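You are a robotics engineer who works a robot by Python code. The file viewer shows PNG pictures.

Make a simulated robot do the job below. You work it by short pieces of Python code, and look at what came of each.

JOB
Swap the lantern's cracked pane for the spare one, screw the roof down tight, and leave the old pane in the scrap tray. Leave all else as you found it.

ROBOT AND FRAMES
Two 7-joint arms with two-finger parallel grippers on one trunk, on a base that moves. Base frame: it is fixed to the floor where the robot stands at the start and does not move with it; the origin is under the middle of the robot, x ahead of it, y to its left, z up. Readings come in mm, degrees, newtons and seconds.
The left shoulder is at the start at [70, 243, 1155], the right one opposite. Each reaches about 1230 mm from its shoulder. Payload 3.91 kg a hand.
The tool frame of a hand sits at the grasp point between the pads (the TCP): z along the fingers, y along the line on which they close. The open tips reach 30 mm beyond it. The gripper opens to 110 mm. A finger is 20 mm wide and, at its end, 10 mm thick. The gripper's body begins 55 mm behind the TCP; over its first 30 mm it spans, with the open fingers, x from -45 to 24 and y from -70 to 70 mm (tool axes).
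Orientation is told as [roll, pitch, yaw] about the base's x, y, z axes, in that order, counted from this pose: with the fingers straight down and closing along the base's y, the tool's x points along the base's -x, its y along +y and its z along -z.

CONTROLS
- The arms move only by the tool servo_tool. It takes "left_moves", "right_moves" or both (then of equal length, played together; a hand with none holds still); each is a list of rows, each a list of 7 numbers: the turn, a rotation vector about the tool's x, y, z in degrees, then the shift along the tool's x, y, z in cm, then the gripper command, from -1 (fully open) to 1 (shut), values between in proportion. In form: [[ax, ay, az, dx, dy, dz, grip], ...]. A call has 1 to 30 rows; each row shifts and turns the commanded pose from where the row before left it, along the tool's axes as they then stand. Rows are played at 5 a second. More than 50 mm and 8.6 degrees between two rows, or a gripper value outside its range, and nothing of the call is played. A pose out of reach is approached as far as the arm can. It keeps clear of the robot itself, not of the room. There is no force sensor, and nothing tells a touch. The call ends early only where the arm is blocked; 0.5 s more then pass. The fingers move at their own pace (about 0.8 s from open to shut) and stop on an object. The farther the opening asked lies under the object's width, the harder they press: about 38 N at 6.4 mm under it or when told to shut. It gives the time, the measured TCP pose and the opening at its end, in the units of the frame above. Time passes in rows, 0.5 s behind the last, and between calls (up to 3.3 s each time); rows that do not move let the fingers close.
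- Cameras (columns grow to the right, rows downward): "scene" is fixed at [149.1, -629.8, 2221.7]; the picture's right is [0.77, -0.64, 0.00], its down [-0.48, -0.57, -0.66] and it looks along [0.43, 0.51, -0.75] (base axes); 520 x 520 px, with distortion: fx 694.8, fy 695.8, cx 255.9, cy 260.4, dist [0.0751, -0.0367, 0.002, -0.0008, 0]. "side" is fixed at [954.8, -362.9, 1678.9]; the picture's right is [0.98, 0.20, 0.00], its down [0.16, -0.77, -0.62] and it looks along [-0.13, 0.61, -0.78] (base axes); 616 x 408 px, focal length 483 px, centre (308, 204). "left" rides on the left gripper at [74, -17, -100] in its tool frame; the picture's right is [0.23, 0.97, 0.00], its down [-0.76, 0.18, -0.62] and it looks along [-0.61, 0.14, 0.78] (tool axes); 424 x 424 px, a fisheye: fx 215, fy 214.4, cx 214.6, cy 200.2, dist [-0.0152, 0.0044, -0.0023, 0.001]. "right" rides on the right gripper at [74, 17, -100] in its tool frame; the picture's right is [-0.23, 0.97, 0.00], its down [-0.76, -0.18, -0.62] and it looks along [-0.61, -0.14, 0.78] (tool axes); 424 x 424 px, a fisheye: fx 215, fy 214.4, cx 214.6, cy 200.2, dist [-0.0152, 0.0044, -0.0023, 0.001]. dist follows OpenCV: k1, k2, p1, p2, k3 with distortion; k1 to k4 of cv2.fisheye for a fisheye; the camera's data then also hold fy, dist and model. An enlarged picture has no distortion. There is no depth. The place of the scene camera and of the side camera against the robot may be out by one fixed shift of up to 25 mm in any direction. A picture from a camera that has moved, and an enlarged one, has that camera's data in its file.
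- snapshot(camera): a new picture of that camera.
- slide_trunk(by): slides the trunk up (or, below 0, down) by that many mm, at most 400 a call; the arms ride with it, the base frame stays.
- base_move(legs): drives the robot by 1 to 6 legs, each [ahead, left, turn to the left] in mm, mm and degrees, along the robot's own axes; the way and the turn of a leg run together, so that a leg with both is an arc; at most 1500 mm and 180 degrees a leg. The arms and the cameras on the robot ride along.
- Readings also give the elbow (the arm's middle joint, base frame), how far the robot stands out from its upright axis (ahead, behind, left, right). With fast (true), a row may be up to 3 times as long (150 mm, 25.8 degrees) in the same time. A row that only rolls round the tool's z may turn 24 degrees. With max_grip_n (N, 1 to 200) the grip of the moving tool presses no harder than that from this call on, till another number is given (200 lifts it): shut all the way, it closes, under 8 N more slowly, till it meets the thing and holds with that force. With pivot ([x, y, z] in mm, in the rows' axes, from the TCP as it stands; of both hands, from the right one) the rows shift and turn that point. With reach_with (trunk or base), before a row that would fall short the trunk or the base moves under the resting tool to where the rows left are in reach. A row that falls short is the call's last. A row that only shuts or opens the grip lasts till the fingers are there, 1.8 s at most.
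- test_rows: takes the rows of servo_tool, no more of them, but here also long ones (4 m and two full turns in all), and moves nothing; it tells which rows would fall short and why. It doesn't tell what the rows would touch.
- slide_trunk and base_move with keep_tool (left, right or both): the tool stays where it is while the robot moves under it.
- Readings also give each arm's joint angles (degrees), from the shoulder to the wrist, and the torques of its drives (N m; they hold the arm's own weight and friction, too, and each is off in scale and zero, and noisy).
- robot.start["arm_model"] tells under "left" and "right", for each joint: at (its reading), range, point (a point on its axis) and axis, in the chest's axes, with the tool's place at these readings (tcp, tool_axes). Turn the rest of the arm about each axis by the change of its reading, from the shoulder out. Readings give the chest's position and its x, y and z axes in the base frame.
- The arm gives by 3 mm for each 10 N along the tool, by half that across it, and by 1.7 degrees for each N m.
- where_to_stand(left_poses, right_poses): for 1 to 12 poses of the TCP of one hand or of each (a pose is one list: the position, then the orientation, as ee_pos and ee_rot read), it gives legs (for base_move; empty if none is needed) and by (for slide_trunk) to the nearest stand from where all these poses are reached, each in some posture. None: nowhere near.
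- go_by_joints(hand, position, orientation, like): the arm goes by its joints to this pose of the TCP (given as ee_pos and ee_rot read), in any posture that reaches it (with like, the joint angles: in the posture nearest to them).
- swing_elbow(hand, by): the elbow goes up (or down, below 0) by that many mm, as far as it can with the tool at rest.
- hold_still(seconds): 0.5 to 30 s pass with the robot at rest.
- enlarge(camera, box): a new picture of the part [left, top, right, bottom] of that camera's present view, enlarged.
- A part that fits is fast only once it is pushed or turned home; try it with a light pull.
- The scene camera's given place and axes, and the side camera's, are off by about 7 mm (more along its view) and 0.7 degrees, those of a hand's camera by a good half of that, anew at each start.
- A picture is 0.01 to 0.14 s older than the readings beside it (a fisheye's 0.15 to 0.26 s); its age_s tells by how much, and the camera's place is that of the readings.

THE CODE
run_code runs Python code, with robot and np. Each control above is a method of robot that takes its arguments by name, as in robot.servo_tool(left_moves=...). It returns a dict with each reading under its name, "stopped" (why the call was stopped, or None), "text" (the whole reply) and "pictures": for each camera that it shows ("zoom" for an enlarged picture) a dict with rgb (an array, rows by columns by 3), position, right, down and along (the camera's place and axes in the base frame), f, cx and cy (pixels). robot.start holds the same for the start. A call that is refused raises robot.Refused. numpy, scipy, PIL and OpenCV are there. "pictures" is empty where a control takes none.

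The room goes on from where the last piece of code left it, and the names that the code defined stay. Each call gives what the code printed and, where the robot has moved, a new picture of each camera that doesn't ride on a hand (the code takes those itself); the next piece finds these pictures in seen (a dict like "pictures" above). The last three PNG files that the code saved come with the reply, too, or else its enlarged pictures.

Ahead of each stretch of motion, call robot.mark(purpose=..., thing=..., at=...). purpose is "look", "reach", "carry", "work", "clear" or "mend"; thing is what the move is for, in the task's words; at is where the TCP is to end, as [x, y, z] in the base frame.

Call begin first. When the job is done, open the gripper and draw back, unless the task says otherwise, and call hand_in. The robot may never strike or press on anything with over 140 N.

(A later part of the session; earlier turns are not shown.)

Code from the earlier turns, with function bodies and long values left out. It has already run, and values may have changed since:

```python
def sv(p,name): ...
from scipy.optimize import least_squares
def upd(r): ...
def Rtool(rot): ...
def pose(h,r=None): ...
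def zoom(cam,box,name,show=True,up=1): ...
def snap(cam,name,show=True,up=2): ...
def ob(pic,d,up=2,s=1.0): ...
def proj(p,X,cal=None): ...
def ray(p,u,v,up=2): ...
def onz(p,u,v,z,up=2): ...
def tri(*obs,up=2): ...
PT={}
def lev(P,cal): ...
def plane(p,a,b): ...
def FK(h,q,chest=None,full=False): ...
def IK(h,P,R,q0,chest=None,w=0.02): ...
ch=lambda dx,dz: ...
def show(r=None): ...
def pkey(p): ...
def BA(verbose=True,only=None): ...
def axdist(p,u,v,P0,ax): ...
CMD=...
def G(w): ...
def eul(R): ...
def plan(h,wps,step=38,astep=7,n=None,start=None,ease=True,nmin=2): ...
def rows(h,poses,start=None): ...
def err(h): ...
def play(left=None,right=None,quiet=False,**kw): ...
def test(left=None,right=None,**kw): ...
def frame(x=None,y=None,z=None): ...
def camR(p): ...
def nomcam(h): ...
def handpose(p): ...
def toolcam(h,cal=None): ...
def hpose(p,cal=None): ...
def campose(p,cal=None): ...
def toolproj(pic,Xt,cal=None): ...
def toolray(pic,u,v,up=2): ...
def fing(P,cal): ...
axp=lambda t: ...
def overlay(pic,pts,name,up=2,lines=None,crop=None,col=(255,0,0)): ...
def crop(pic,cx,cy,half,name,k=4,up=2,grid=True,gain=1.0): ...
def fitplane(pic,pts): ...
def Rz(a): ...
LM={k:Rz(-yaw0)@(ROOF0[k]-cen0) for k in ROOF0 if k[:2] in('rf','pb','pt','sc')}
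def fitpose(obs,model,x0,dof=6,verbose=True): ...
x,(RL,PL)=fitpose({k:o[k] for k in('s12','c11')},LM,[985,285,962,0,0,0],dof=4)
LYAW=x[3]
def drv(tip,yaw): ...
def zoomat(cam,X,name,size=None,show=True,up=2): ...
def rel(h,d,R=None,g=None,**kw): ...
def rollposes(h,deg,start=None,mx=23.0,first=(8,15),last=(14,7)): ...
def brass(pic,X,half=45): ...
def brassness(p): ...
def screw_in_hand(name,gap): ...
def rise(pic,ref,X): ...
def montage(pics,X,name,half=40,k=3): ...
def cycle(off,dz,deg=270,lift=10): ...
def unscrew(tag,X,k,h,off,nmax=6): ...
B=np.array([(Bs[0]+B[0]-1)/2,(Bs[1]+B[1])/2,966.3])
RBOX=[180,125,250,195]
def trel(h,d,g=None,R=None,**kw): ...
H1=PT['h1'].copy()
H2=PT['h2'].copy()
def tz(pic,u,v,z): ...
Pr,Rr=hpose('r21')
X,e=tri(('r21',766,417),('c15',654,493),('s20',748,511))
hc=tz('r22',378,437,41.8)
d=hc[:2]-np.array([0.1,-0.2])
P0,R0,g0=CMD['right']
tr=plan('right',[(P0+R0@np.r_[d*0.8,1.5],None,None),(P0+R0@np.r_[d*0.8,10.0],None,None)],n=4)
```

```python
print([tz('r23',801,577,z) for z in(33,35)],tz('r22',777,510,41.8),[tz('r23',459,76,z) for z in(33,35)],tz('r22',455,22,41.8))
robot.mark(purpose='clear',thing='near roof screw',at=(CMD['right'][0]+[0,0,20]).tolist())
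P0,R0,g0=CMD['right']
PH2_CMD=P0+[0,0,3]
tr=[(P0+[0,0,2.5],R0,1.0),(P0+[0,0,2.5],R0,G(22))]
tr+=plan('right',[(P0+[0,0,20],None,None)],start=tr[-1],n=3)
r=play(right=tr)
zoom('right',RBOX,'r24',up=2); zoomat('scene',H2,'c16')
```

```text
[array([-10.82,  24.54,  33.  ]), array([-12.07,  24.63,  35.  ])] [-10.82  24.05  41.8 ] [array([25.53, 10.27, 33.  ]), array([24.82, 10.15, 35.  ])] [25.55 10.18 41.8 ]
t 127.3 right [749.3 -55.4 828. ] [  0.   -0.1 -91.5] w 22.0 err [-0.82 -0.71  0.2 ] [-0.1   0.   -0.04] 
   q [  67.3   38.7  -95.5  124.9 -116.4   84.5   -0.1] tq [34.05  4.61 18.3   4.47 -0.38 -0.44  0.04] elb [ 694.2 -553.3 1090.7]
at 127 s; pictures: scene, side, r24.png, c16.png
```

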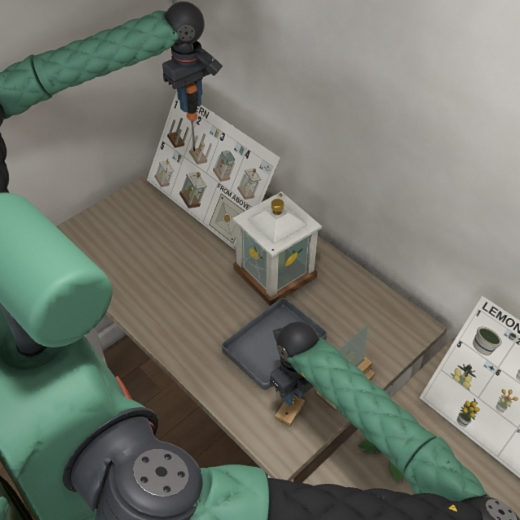

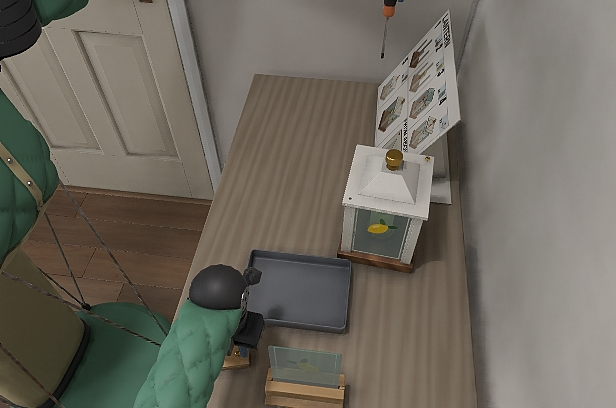

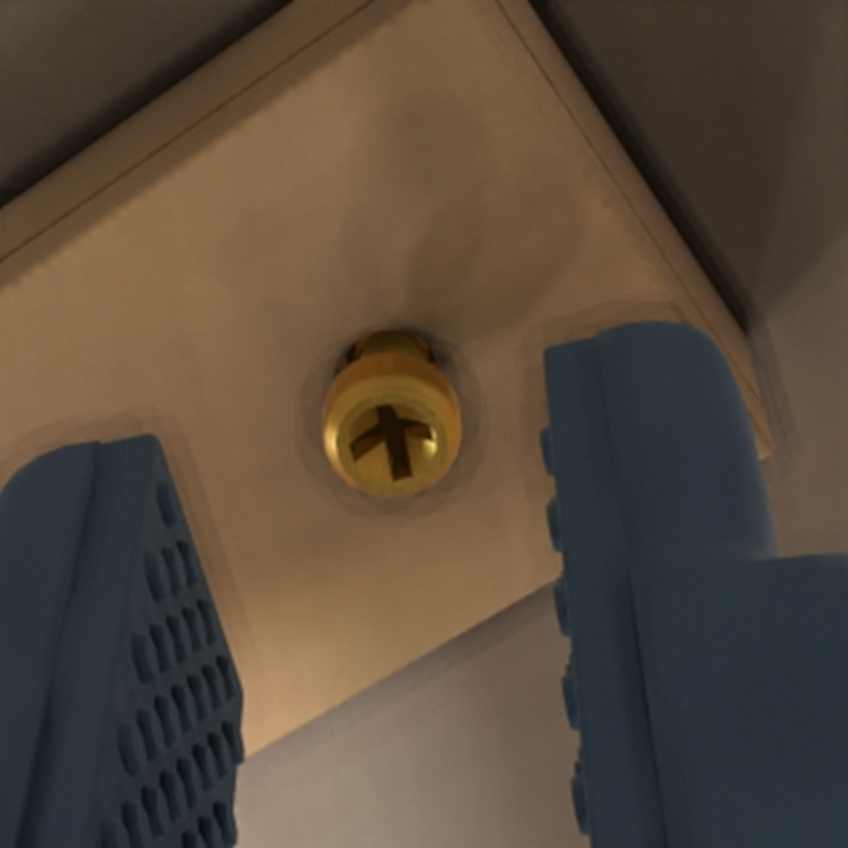

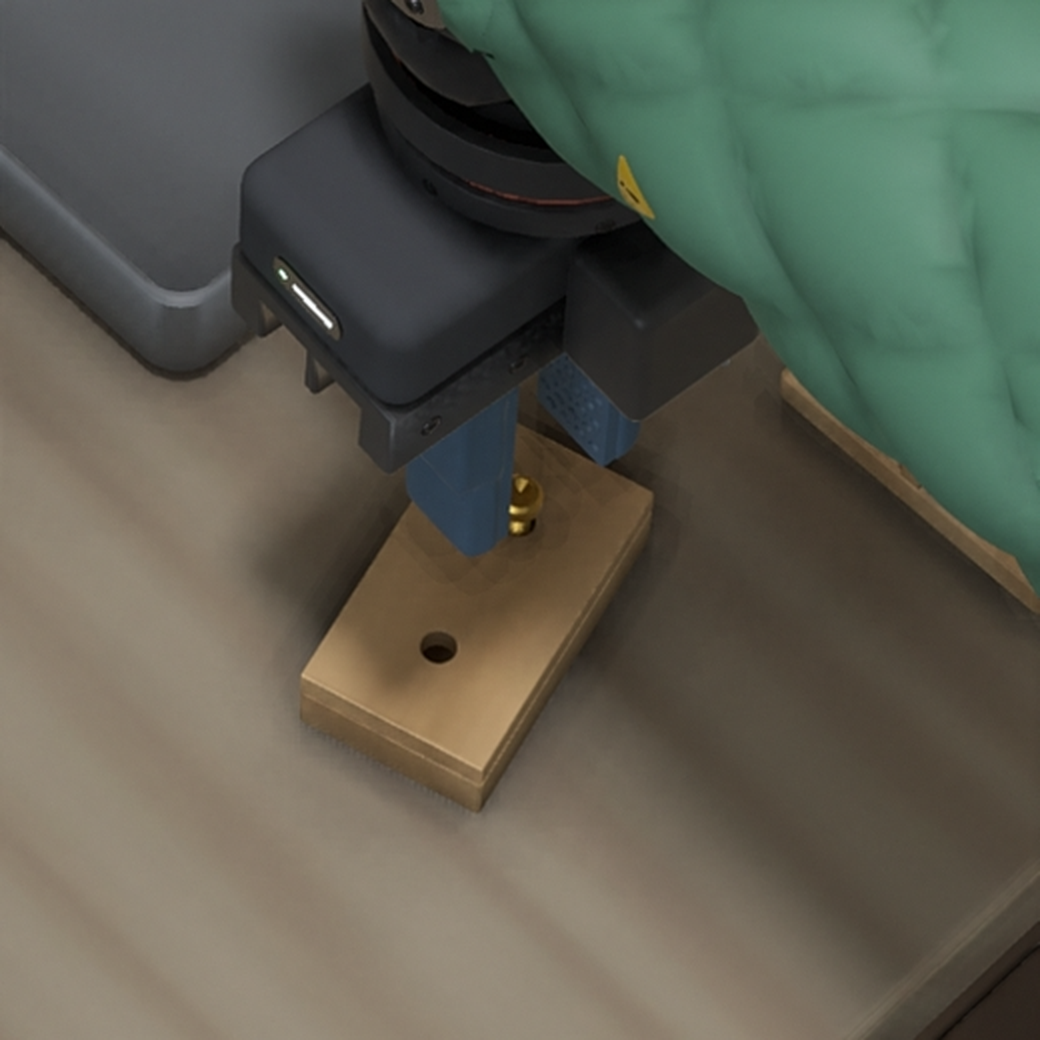

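```python
Pb=np.array([B[0]+0.3,B[1],994.3])
tr=plan('right',[([775,-10,930],None,None),([930,170,1072],None,None),([1025,315,1068],None,G(24)),(Pb+[0,0,11],None,None)],step=38)
test(right=tr)
robot.mark(purpose='reach',thing='far roof screw',at=Pb.tolist())
r=play(right=tr+[tr[-1]])
zoom('right',RBOX,'r25',up=2); zoomat('side',B,'s21')
```

```text
19 every row is in reach
t 131.7 right [1050.3  343.8 1007.8] [  0.   -0.2 -91.5] w 24.1 err [ 0.13 -0.42  2.5 ] [-0.2   0.01 -0.04] 
   q [ 83.6 -10.7 -86.1  56.1 -98.6  90.4 -22. ] tq [51.17 -3.37 18.21  0.55 -0.19 -0.52  0.19] elb [ 806.7 -105.5 1205.2]
at 132 s; pictures: scene, side, r25.png, s21.png
```

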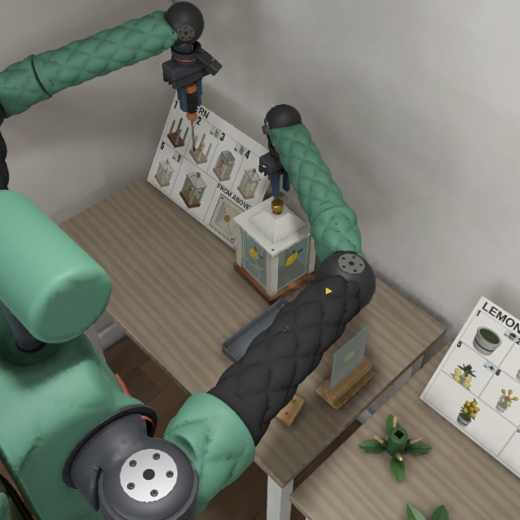

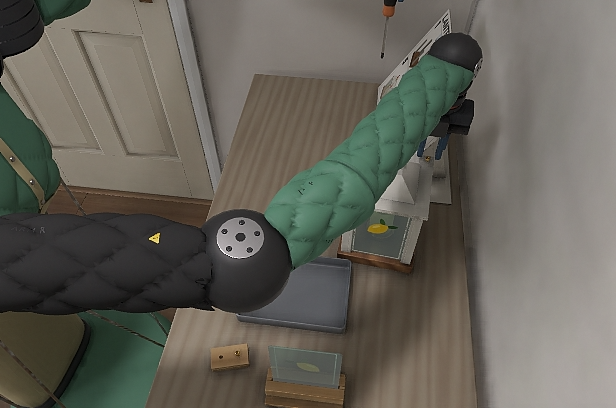

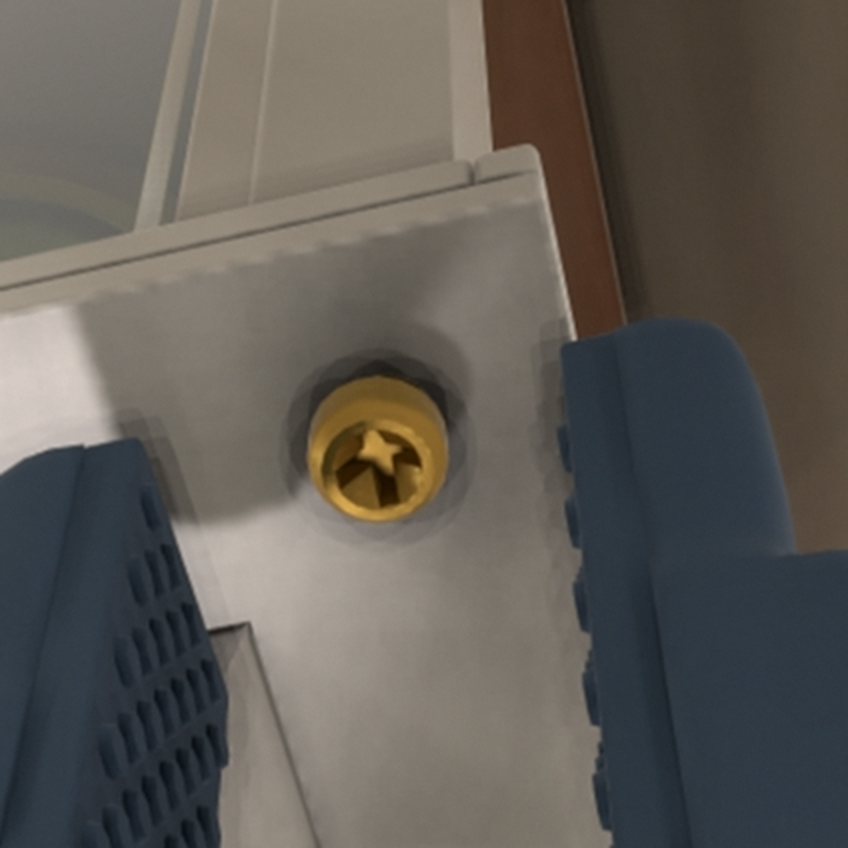

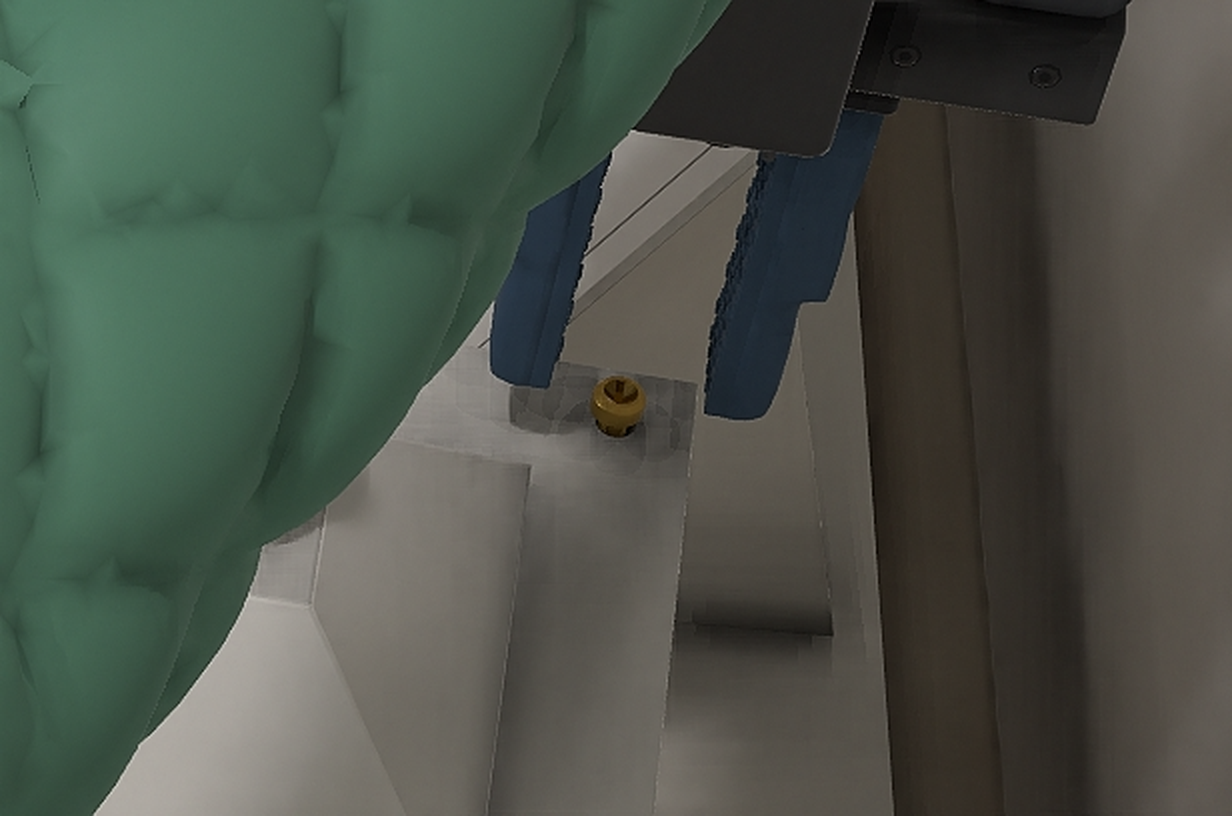

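```python
Pr,Rr=hpose('r25'); print(Pr,eul(Rr))
# solve hand offset so both cameras agree (fingertips in side, screw in both)
def f(x):
    d=x[:3]; X=x[3:]; w=24.1
    r=list(proj('s21',Pr+d+Rr@np.array([-9.7,-(w/2+.9),30]))*2+.5-[549,387])+list(proj('s21',Pr+d+Rr@np.array([-9.7,(w/2+.9),30]))*2+.5-[705,413])
    r+=list(proj('s21',X)*2+.5-[620,392])+list(proj('r25',X-d)*2+.5-[378,471])
    r+=[(X[2]-969.3)*3]
    return np.array(r)
s=least_squares(f,np.r_[0,0,0,B]); print(s.x,s.fun); St=Rr.T@(s.x[3:]-Pr-s.x[:3]); print(St)
dz=np.clip(St[2]-24.5,12.5,15)
tr=trel('right',[St[0]*0.8,St[1]*0.8,dz],g=G(20),n=3); tr+=[(tr[-1][0],tr[-1][1],1.0)]
r=play(right=tr,max_grip_n=20)
PB_CMD=CMD['right'][0].copy()
zoom('right',RBOX,'r26',up=2)
robot.mark(purpose='carry',thing='far roof screw',at=[720.6,-66.8,811])
r=play(right=trel('right',[0,0,-4],n=2))
zoom('right',RBOX,'r27',up=2); zoomat('side',B,'s22')
```

```text
[1050.63  343.28 1007.08] [  0.01  -0.28 -91.43]
[   0.07    1.05    0.1  1050.13  344.28  969.28] [-0.36  0.5   1.08 -0.23 -0.74 -0.29  0.31 -0.02 -0.05]
[ 0.12 -0.57 37.9 ]
t 133.6 right [1050.6  342.8  992.2] [  0.1  -0.2 -91.5] w 8.1 err [ 0.89 -1.53  0.3 ] [-0.2  -0.09 -0.04] 
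   q [ 82.8 -10.7 -86.6  55.9 -99.   89.6 -22.1] tq [50.53 -5.83 19.77  0.25 -0.39 -0.95  0.12] elb [ 807.7 -105.9 1200.4]
t 134.3 right [1048.6  343.8  995.3] [  0.2  -0.1 -91.5] w 8.0 err [-1.11 -0.53 -0.6 ] [-0.11 -0.2  -0.04] 
   q [ 83.  -10.6 -86.5  56.3 -99.   89.7 -21.8] tq [50.16 -4.22 18.84  1.3  -0.44 -0.38  0.08] elb [ 803.6 -108.3 1200.2]
at 134 s; pictures: scene, side, r26.png, r27.png, s22.png
```

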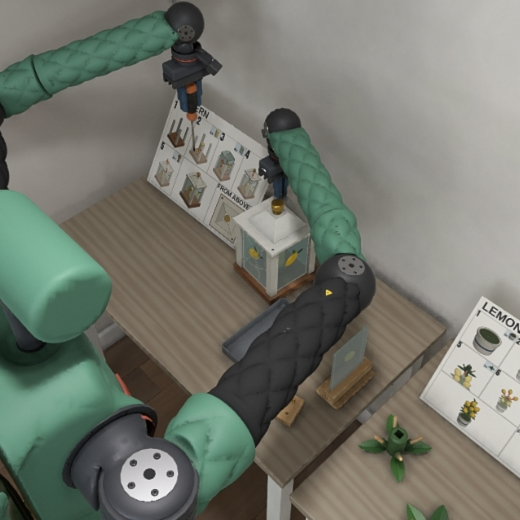

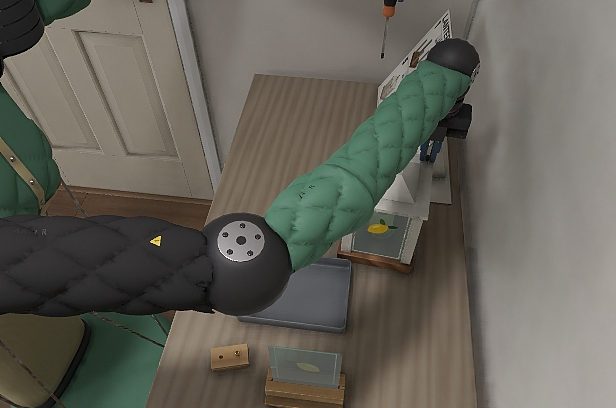

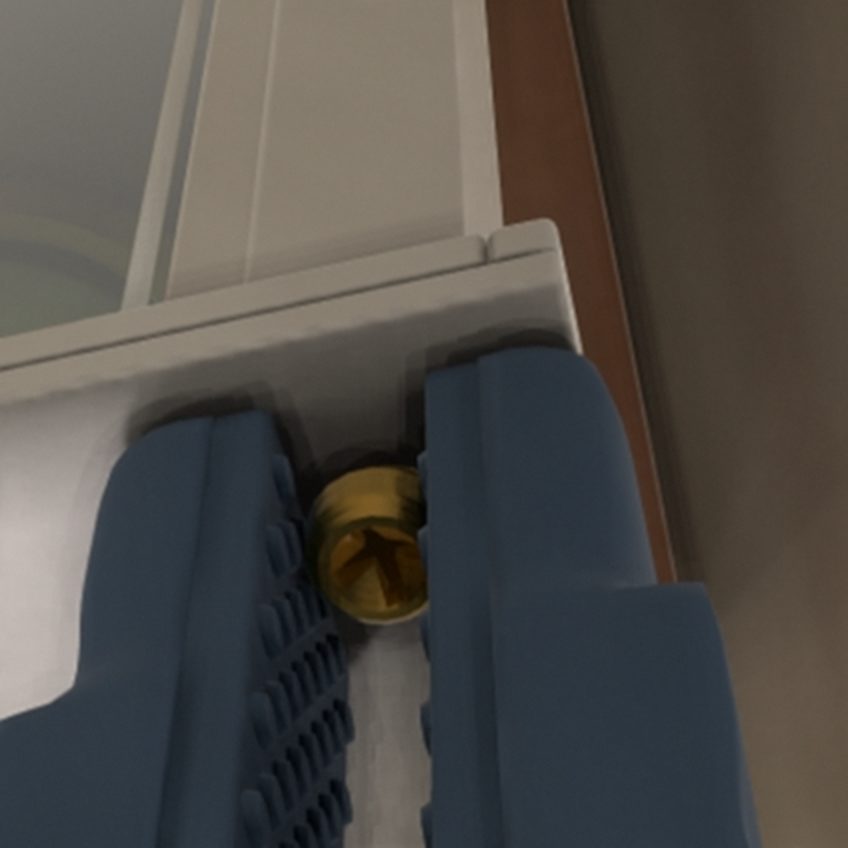

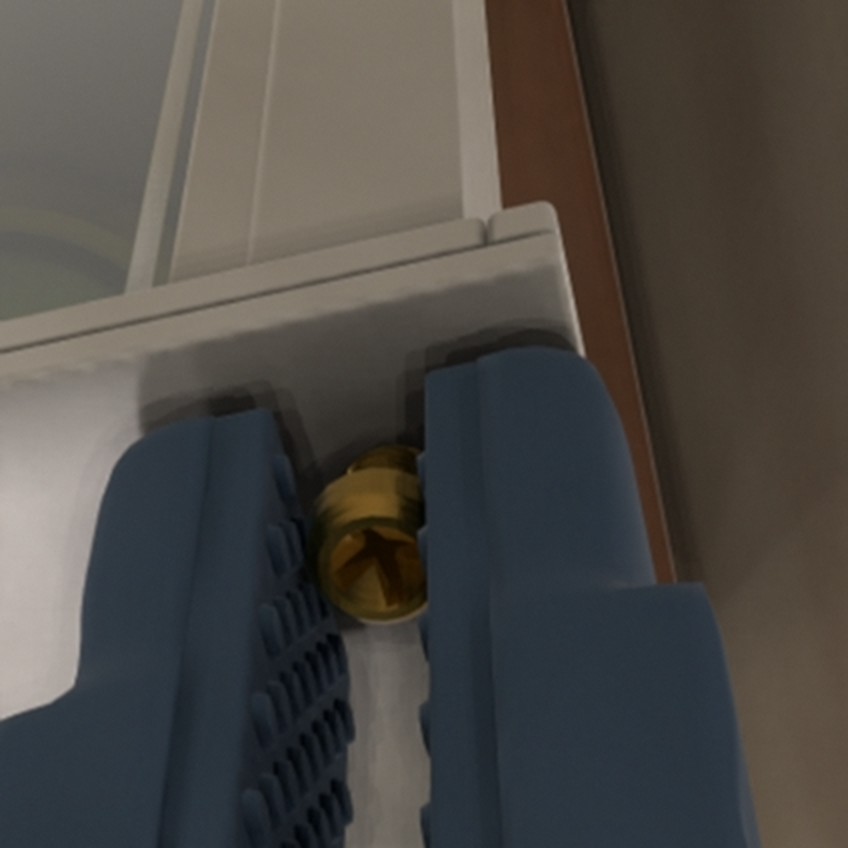

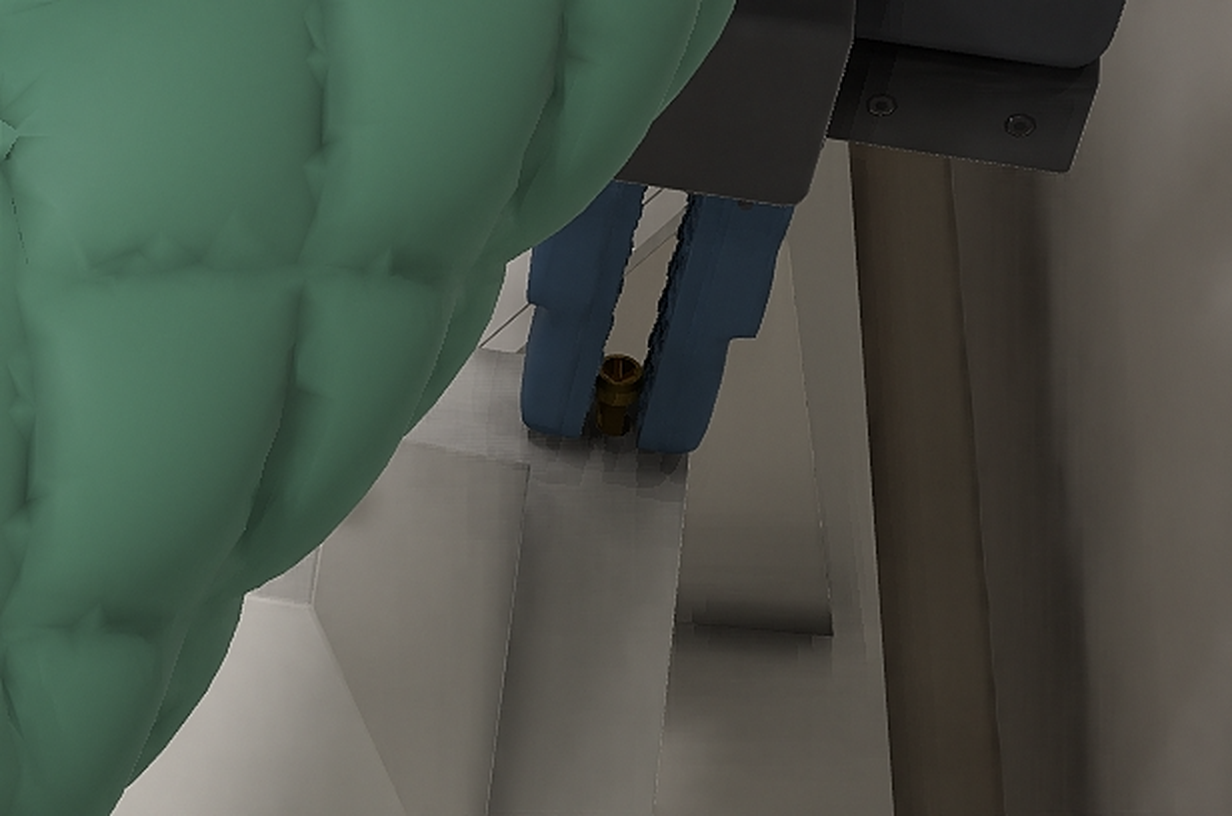

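```python
tr=trel('right',[0,0,-18],n=3)
Ph=np.array([H1[0]-0.5,H1[1]+0.6,818.5])
tr+=plan('right',[([1030,320,1080],None,None),([925,170,1075],None,None),([740,-40,900],None,None),(Ph+[0,0,22],None,None),(Ph,None,None)],start=tr[-1],step=36)
tr+=[tr[-1]]; print(len(tr))
r=play(right=tr)
zoom('right',RBOX,'r28',up=2)
```

```text
25
t 139.5 right [718.8 -67.3 820. ] [  0.1  -0.1 -91.5] w 8.0 err [-1.29 -1.14  1.5 ] [-0.1  -0.1  -0.04] 
   q [  65.9   40.4  -96.6  128.2 -118.9   84.5    1.9] tq [32.92  4.12 18.23  5.67 -0.31 -0.17  0.09] elb [ 681.3 -565.8 1081.9]
at 139 s; pictures: scene, side, r28.png
```

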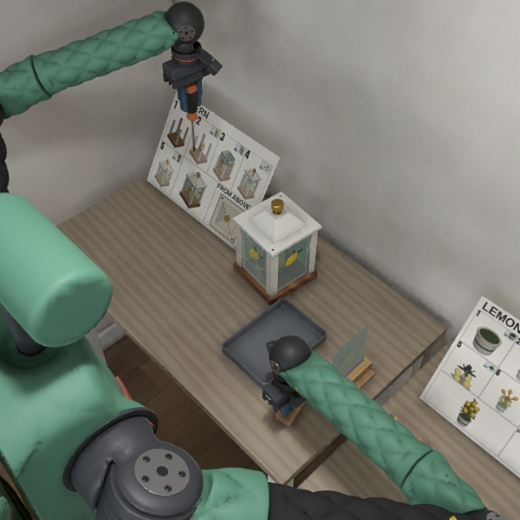

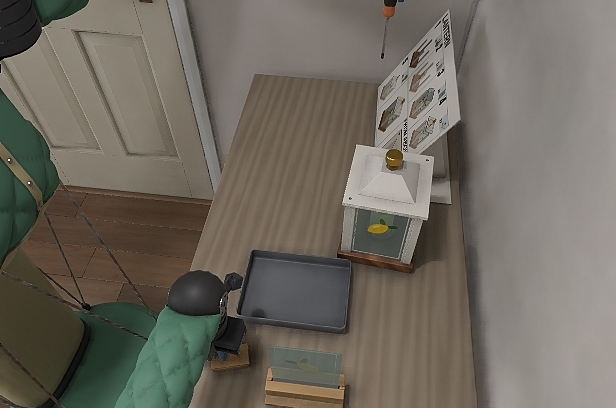

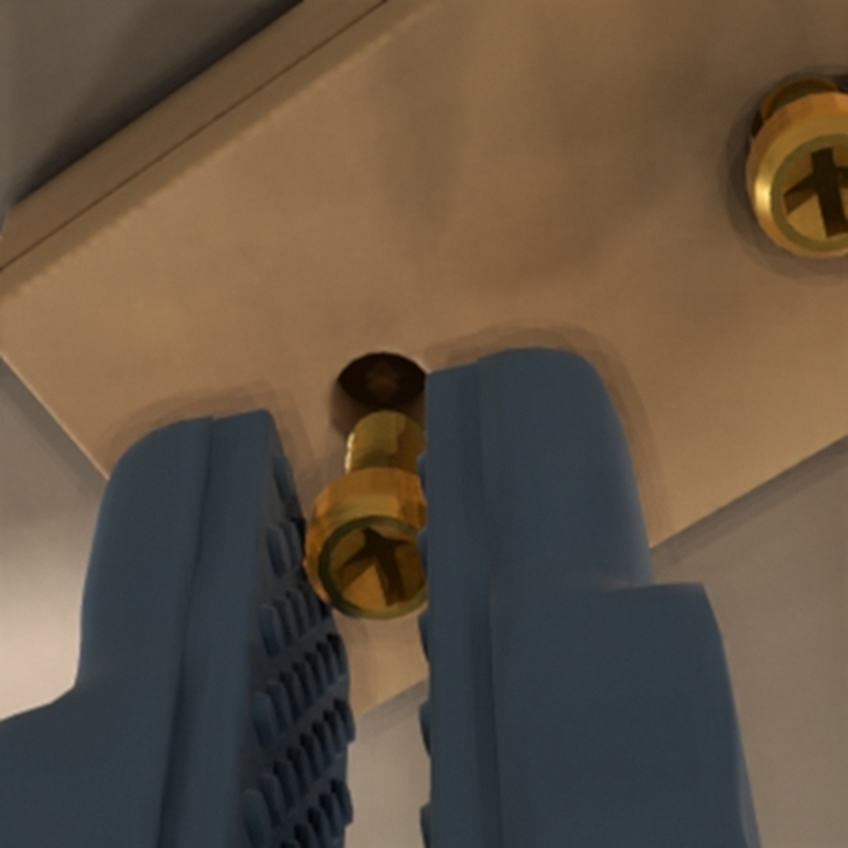

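```python
Pr,Rr=hpose('r28'); zb=Pr[2]-776.75+0.2; print(Pr,zb)
def wid(z):
    a,b_=tz('r28',0,303,z),tz('r28',440,0,z); c=tz('r28',750,492,z); d=(b_-a)/np.linalg.norm(b_-a); return np.linalg.norm(np.cross(c-a,d))
print([wid(z) for z in(41,43,45)],np.linalg.norm(PT['bk01']-PT['bk00']))
hc=tz('r28',383,400,zb); se=tz('r28',386,410,39.3); st=se[:2]-2.45*np.array([0.97,0.25]); print(hc,st,tz('r28',375,567,24.5))
d=hc[:2]-st; print(d)
P0,R0,g0=CMD['right']
tr=plan('right',[(P0+R0@np.r_[d*0.9,1.5],None,None),(P0+R0@np.r_[d*0.9,zb-34.0],None,None)],n=4)
r=play(right=tr+[tr[-1]])
zoom('right',RBOX,'r29',up=2)
```

```text
[719.66 -67.86 820.52] 43.970939224174984
[np.float64(38.05701057409175), np.float64(38.58854955053932), np.float64(39.120088526986905)] 39.35182669223718
[ 1.92  0.12 43.97] [1.11 0.12] [ 0.97 -0.44 24.5 ]
[ 0.81 -0.  ]
t 140.7 right [718.6 -65.3 812. ] [  0.1  -0.1 -91.5] w 8.0 err [-1.51  0.13  3.47] [-0.1  -0.1  -0.04] 
   q [  65.3   40.   -97.   127.5 -119.7   84.1    1.8] tq [31.77  5.19 16.97  5.11 -0.37 -0.73  0.14] elb [ 677.9 -562.7 1077.2]
at 141 s; pictures: scene, side, r29.png
```

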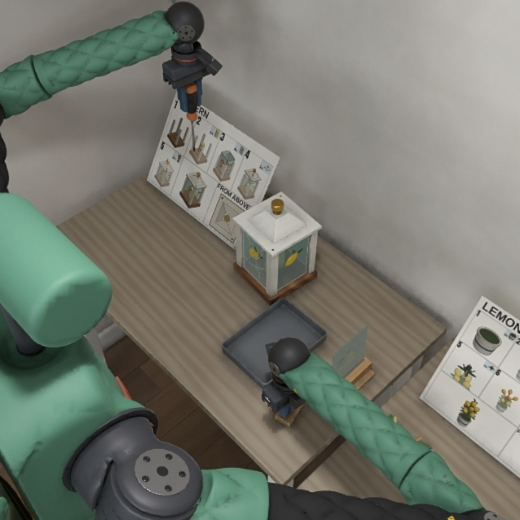

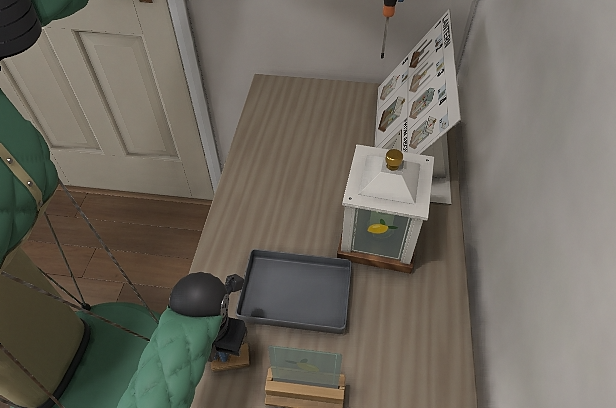

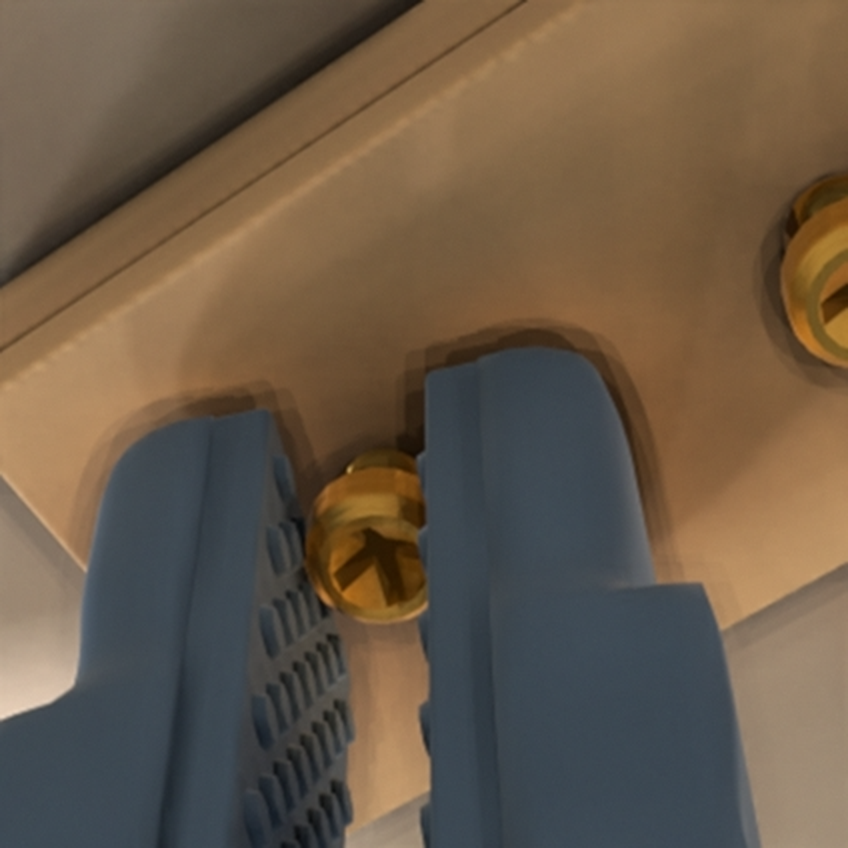

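```python
P0,R0,g0=CMD['right']; PH1_CMD=P0+[0,0,2.5]
robot.mark(purpose='clear',thing='far roof screw',at=(P0+[0,0,25]).tolist())
tr=[(P0+[0,0,1.8],R0,1.0),(P0+[0,0,1.8],R0,G(22))]
tr+=plan('right',[(P0+[0,0,22],None,None)],start=tr[-1],n=2)
r=play(right=tr,quiet=True)
zoom('right',RBOX,'r30',up=2)
Pk=np.array([PL[0]-0.7,PL[1],1031.0])
tr=plan('right',[([760,-5,935],None,G(40)),([900,180,1075],None,G(56)),(Pk+[-6,-8,48],None,G(60)),(Pk+[0,0,32],None,None)],step=38)
robot.mark(purpose='reach',thing='roof',at=Pk.tolist())
r=play(right=tr+[tr[-1]],max_grip_n=200)
KBOX=[115,30,295,210]
zoom('right',KBOX,'r31',up=2); zoomat('side',H1+[15,5,0],'s23')
```

```text
t 146.6 right [ 979.8  277.6 1064.2] [  0.   -0.1 -91.5] w 59.8 err [-1.57 -1.48  1.2 ] [-0.1   0.   -0.04] 
   q [ 84.7   0.  -83.2  78.  -97.2  95.3 -11.2] tq [49.24 -2.07 21.48  0.75 -0.37 -0.43  0.09] elb [ 822.5 -206.9 1220.6]
at 147 s; pictures: scene, side, r30.png, r31.png, s23.png
```

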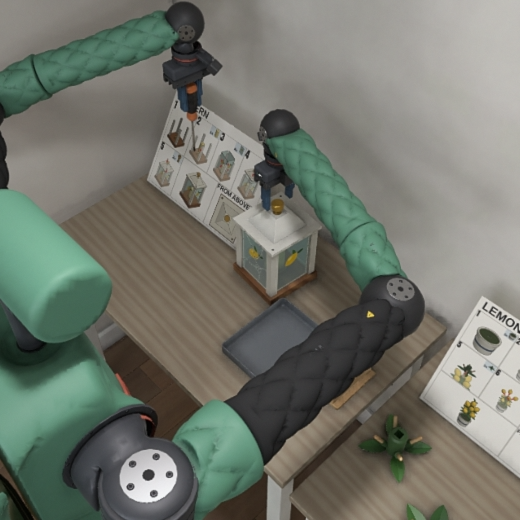

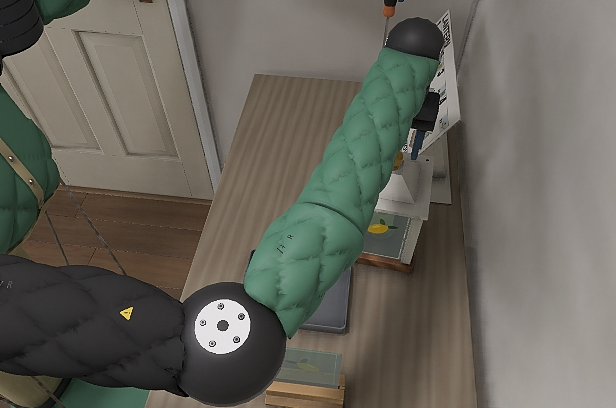

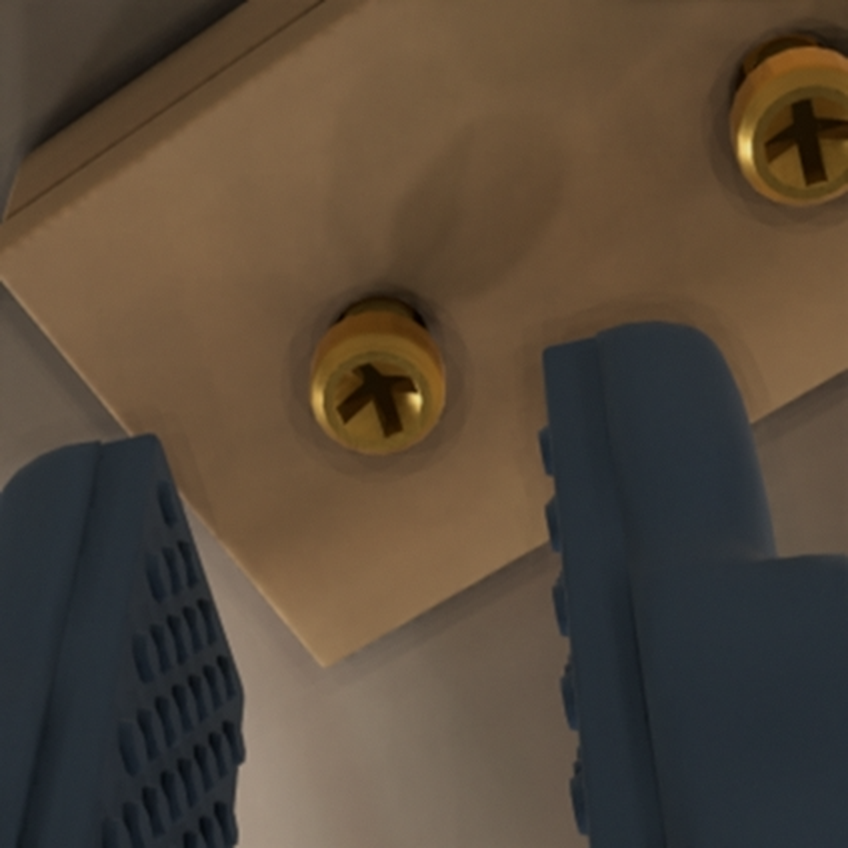

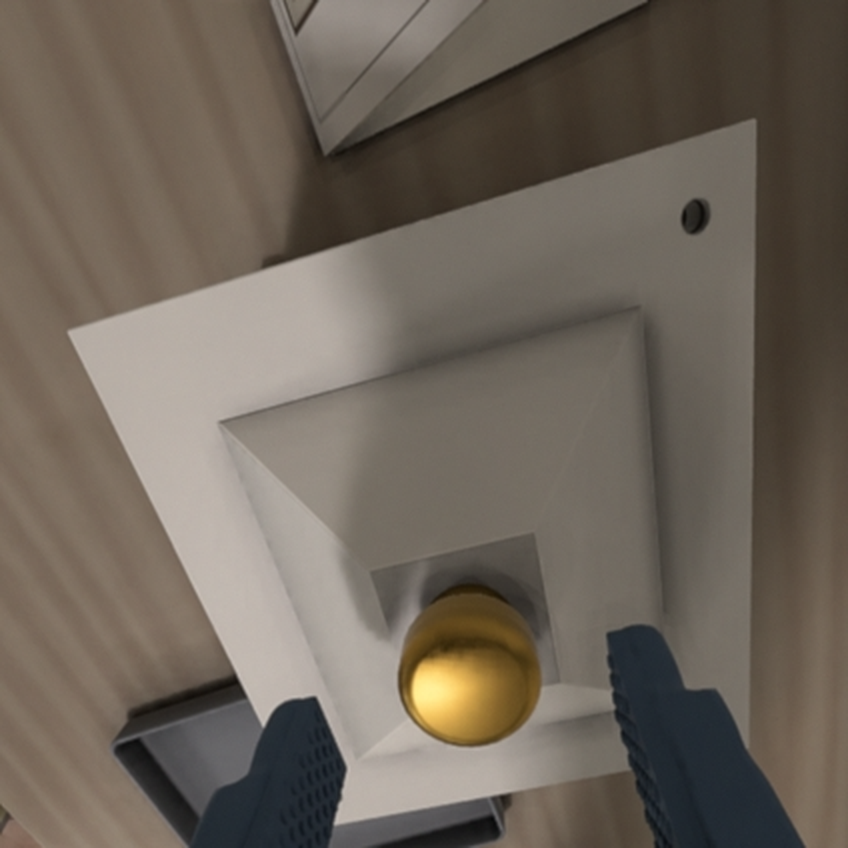

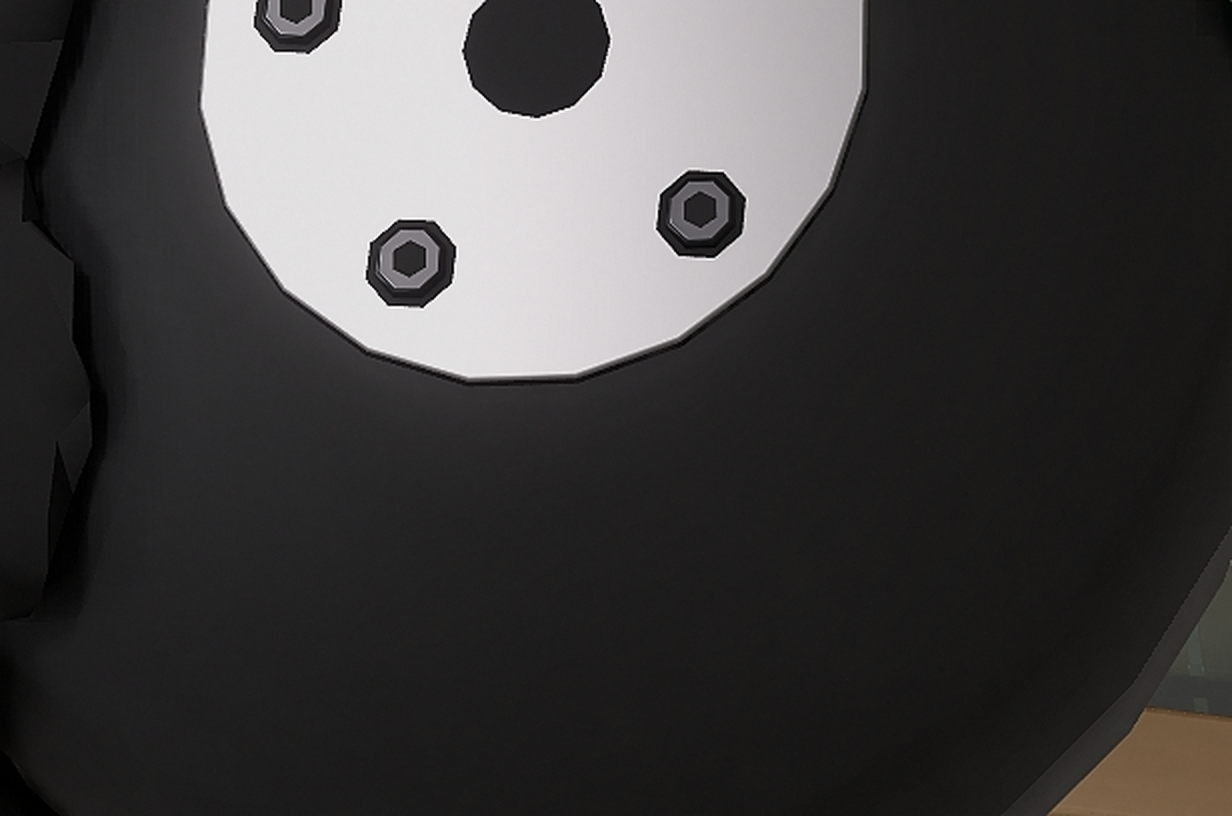

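```python
LM['hA']=np.array([-67,-67,0.]); LM['hB']=np.array([67,67,0.])
def inhand(pic,d,x0,dof=4):
    x,(R_,P_)=fitpose({pic:d},LM,x0,dof=dof); Pr,Rr=hpose(pic)
    print('in tool',Rr.T@(P_-Pr),'yaw rel',x[3]-eul(Rr)[2]-90, 'hand',Pr); return Rr.T@(P_-Pr),x
c,x=inhand('r31',dict(rf01=(68,331),rf11=(756,119),pb01=(219,423),pb11=(640,307),pt01=(369,571),pt11=(535,532),pt10=(559,684),pb00=(359,760),hB=(696,216)),[*PL,LYAW,0,0])
tr=trel('right',[c[0],c[1],c[2]-70.0],g=G(44),n=3); tr+=[(tr[-1][0],tr[-1][1],1.0)]
r=play(right=tr)
PK_CMD=CMD['right'][0].copy()
zoom('right',KBOX,'r32',up=2); zoom('scene',[228,185,328,285],'c17',up=2)
robot.mark(purpose='carry',thing='roof',at=[1075,60,840])
r=play(right=trel('right',[0,0,-14],n=4))
zoom('scene',[228,185,328,285],'c18',up=2)
```

```text
pose [981.48 279.05 961.52  -1.42   0.     0.  ] res [-0.4 -0.2  0.4 -0.  -0.2  0.7 -0.  -0.3  2.1  0.3 -1.4  0.5  1.2 -1.9 -1.7  0.1 -0.2  0.3]
in tool [  1.56   0.74 101.31] yaw rel 0.035220111735654314 hand [ 980.74  277.86 1062.83]
t 149.0 right [ 981.7  279.9 1033.3] [  0.   -0.1 -91.5] w 30.8 err [-0.45 -0.73  1.61] [-0.1   0.   -0.04] 
   q [ 83.1  -0.1 -84.5  77.6 -98.4  93.6 -11.4] tq [51.41 -3.73 22.87  1.42 -0.36 -0.43  0.21] elb [ 822.1 -204.5 1204.8]
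t 150.1 right [ 980.5  278.4 1045.6] [  0.   -0.1 -91.5] w 30.8 err [-1.65 -2.23 -0.09] [-0.1   0.   -0.04] 
   q [ 83.9  -0.1 -84.   77.6 -97.8  94.3 -11.4] tq [50.48 -2.03 22.45  0.6  -0.41 -0.49  0.02] elb [ 824.4 -200.6 1212.1]
at 150 s; pictures: scene, side, r32.png, c17.png, c18.png
```

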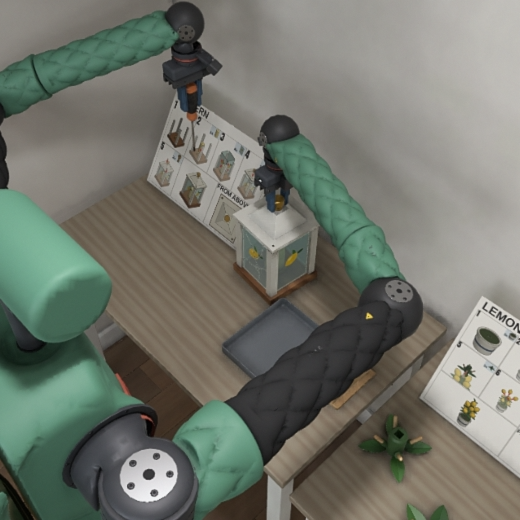

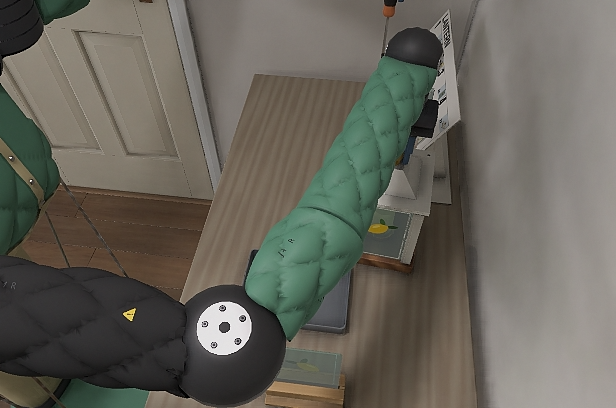

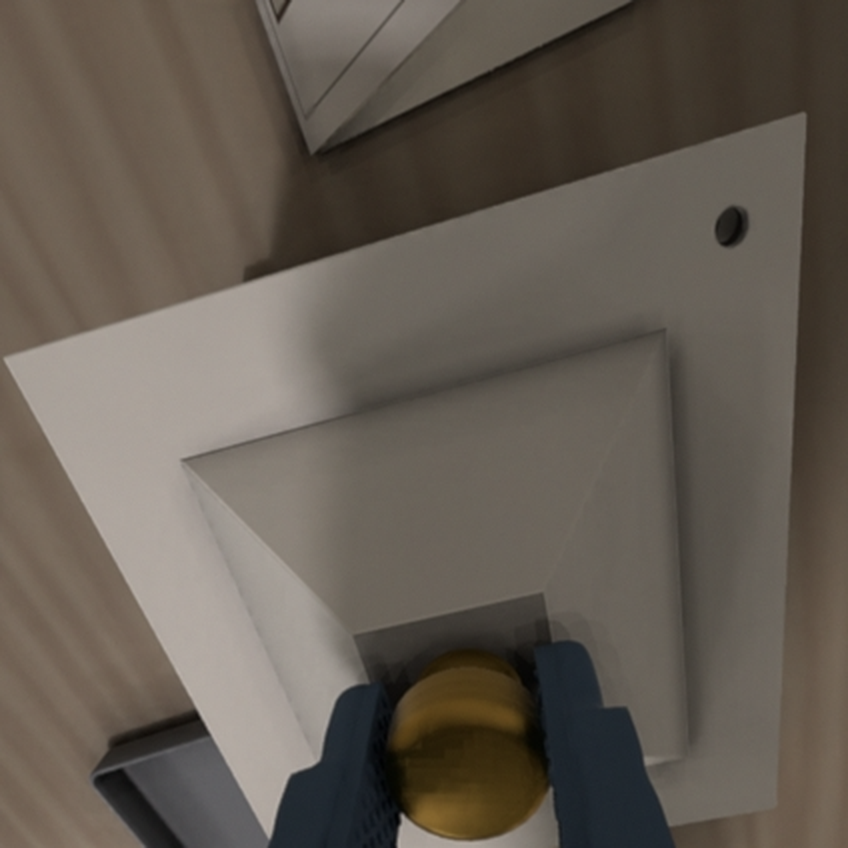

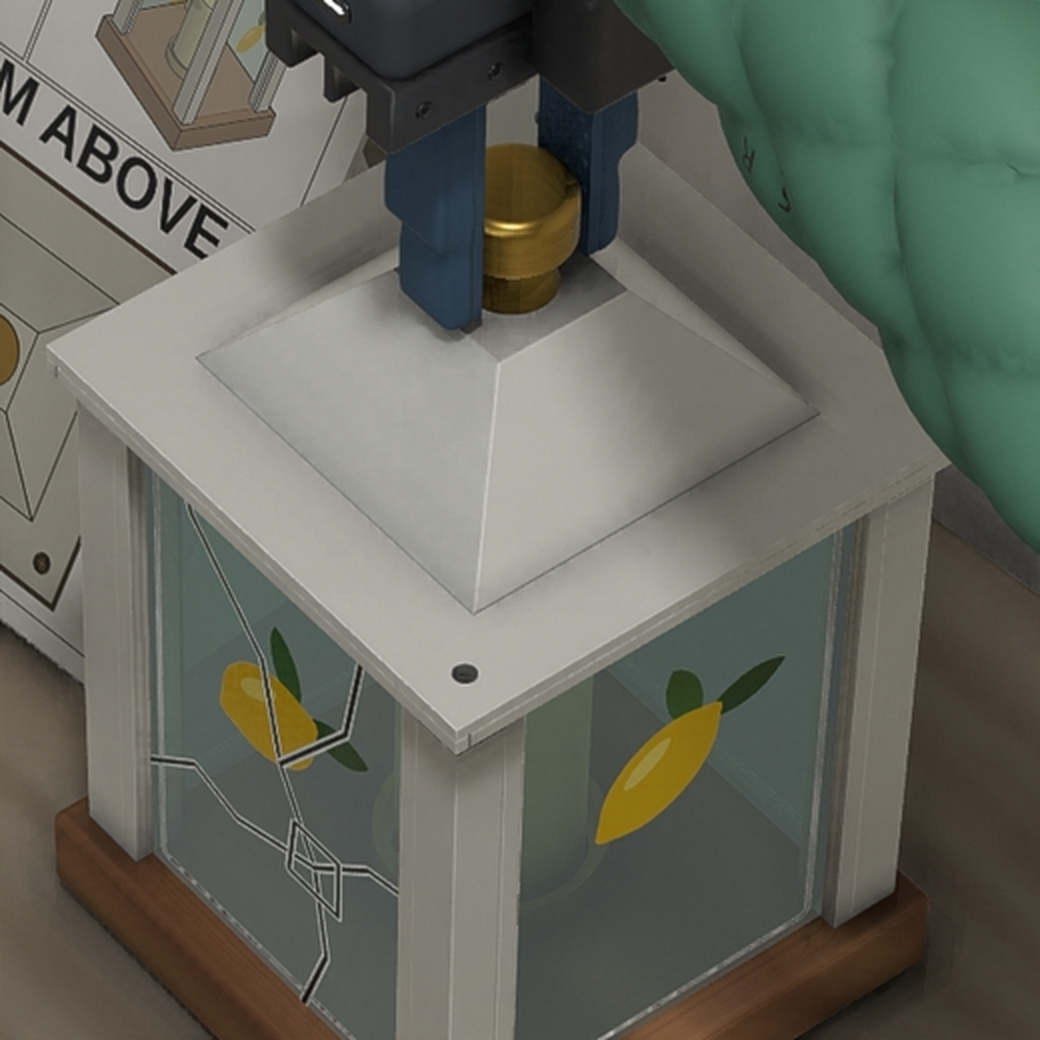

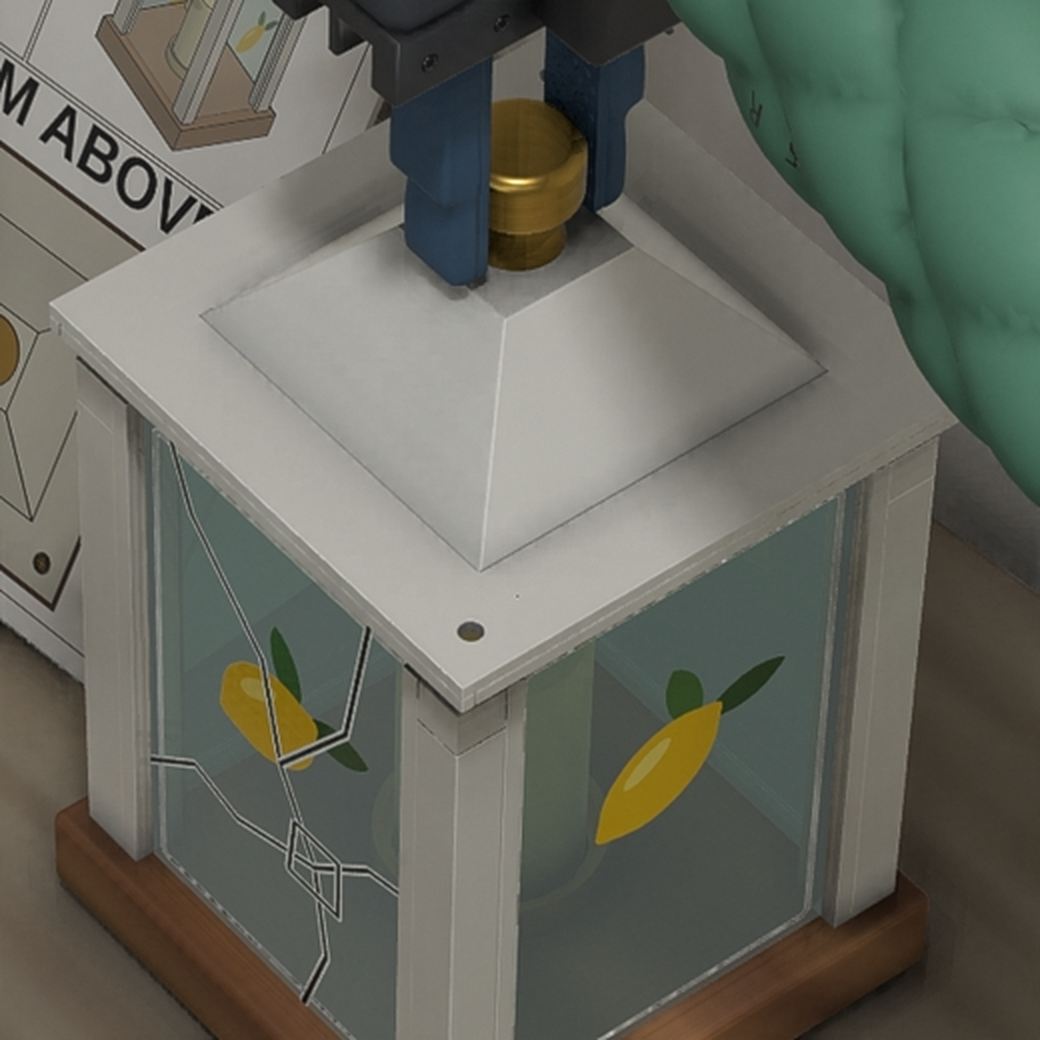

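```python
Pt=np.array([1075,55,846.])
tr=plan('right',[(CMD['right'][0]+[2,-8,16],None,None),([1030,150,1064],None,None),([1068,68,1020],None,None),(Pt+[0,0,45],None,None),(Pt,None,None)],step=30)
test(right=tr)
r=play(right=tr)
zoom('scene',[228,185,328,285],'c19',up=2); zoom('side',[325,150,450,233],'s24',up=2)
```

```text
17 every row is in reach
t 154.1 right [1074.    52.3  847.8] [  0.   -0.1 -91.5] w 30.8 err [-1.  -2.7  1.8] [-0.1   0.   -0.04] 
   q [  73.9   17.   -89.2   77.1 -104.7   82.4  -27.6] tq [51.34 -1.16 22.77  2.25 -0.27 -0.35  0.06] elb [ 794.  -362.2 1119.2]
at 154 s; pictures: scene, side, c19.png, s24.png
```

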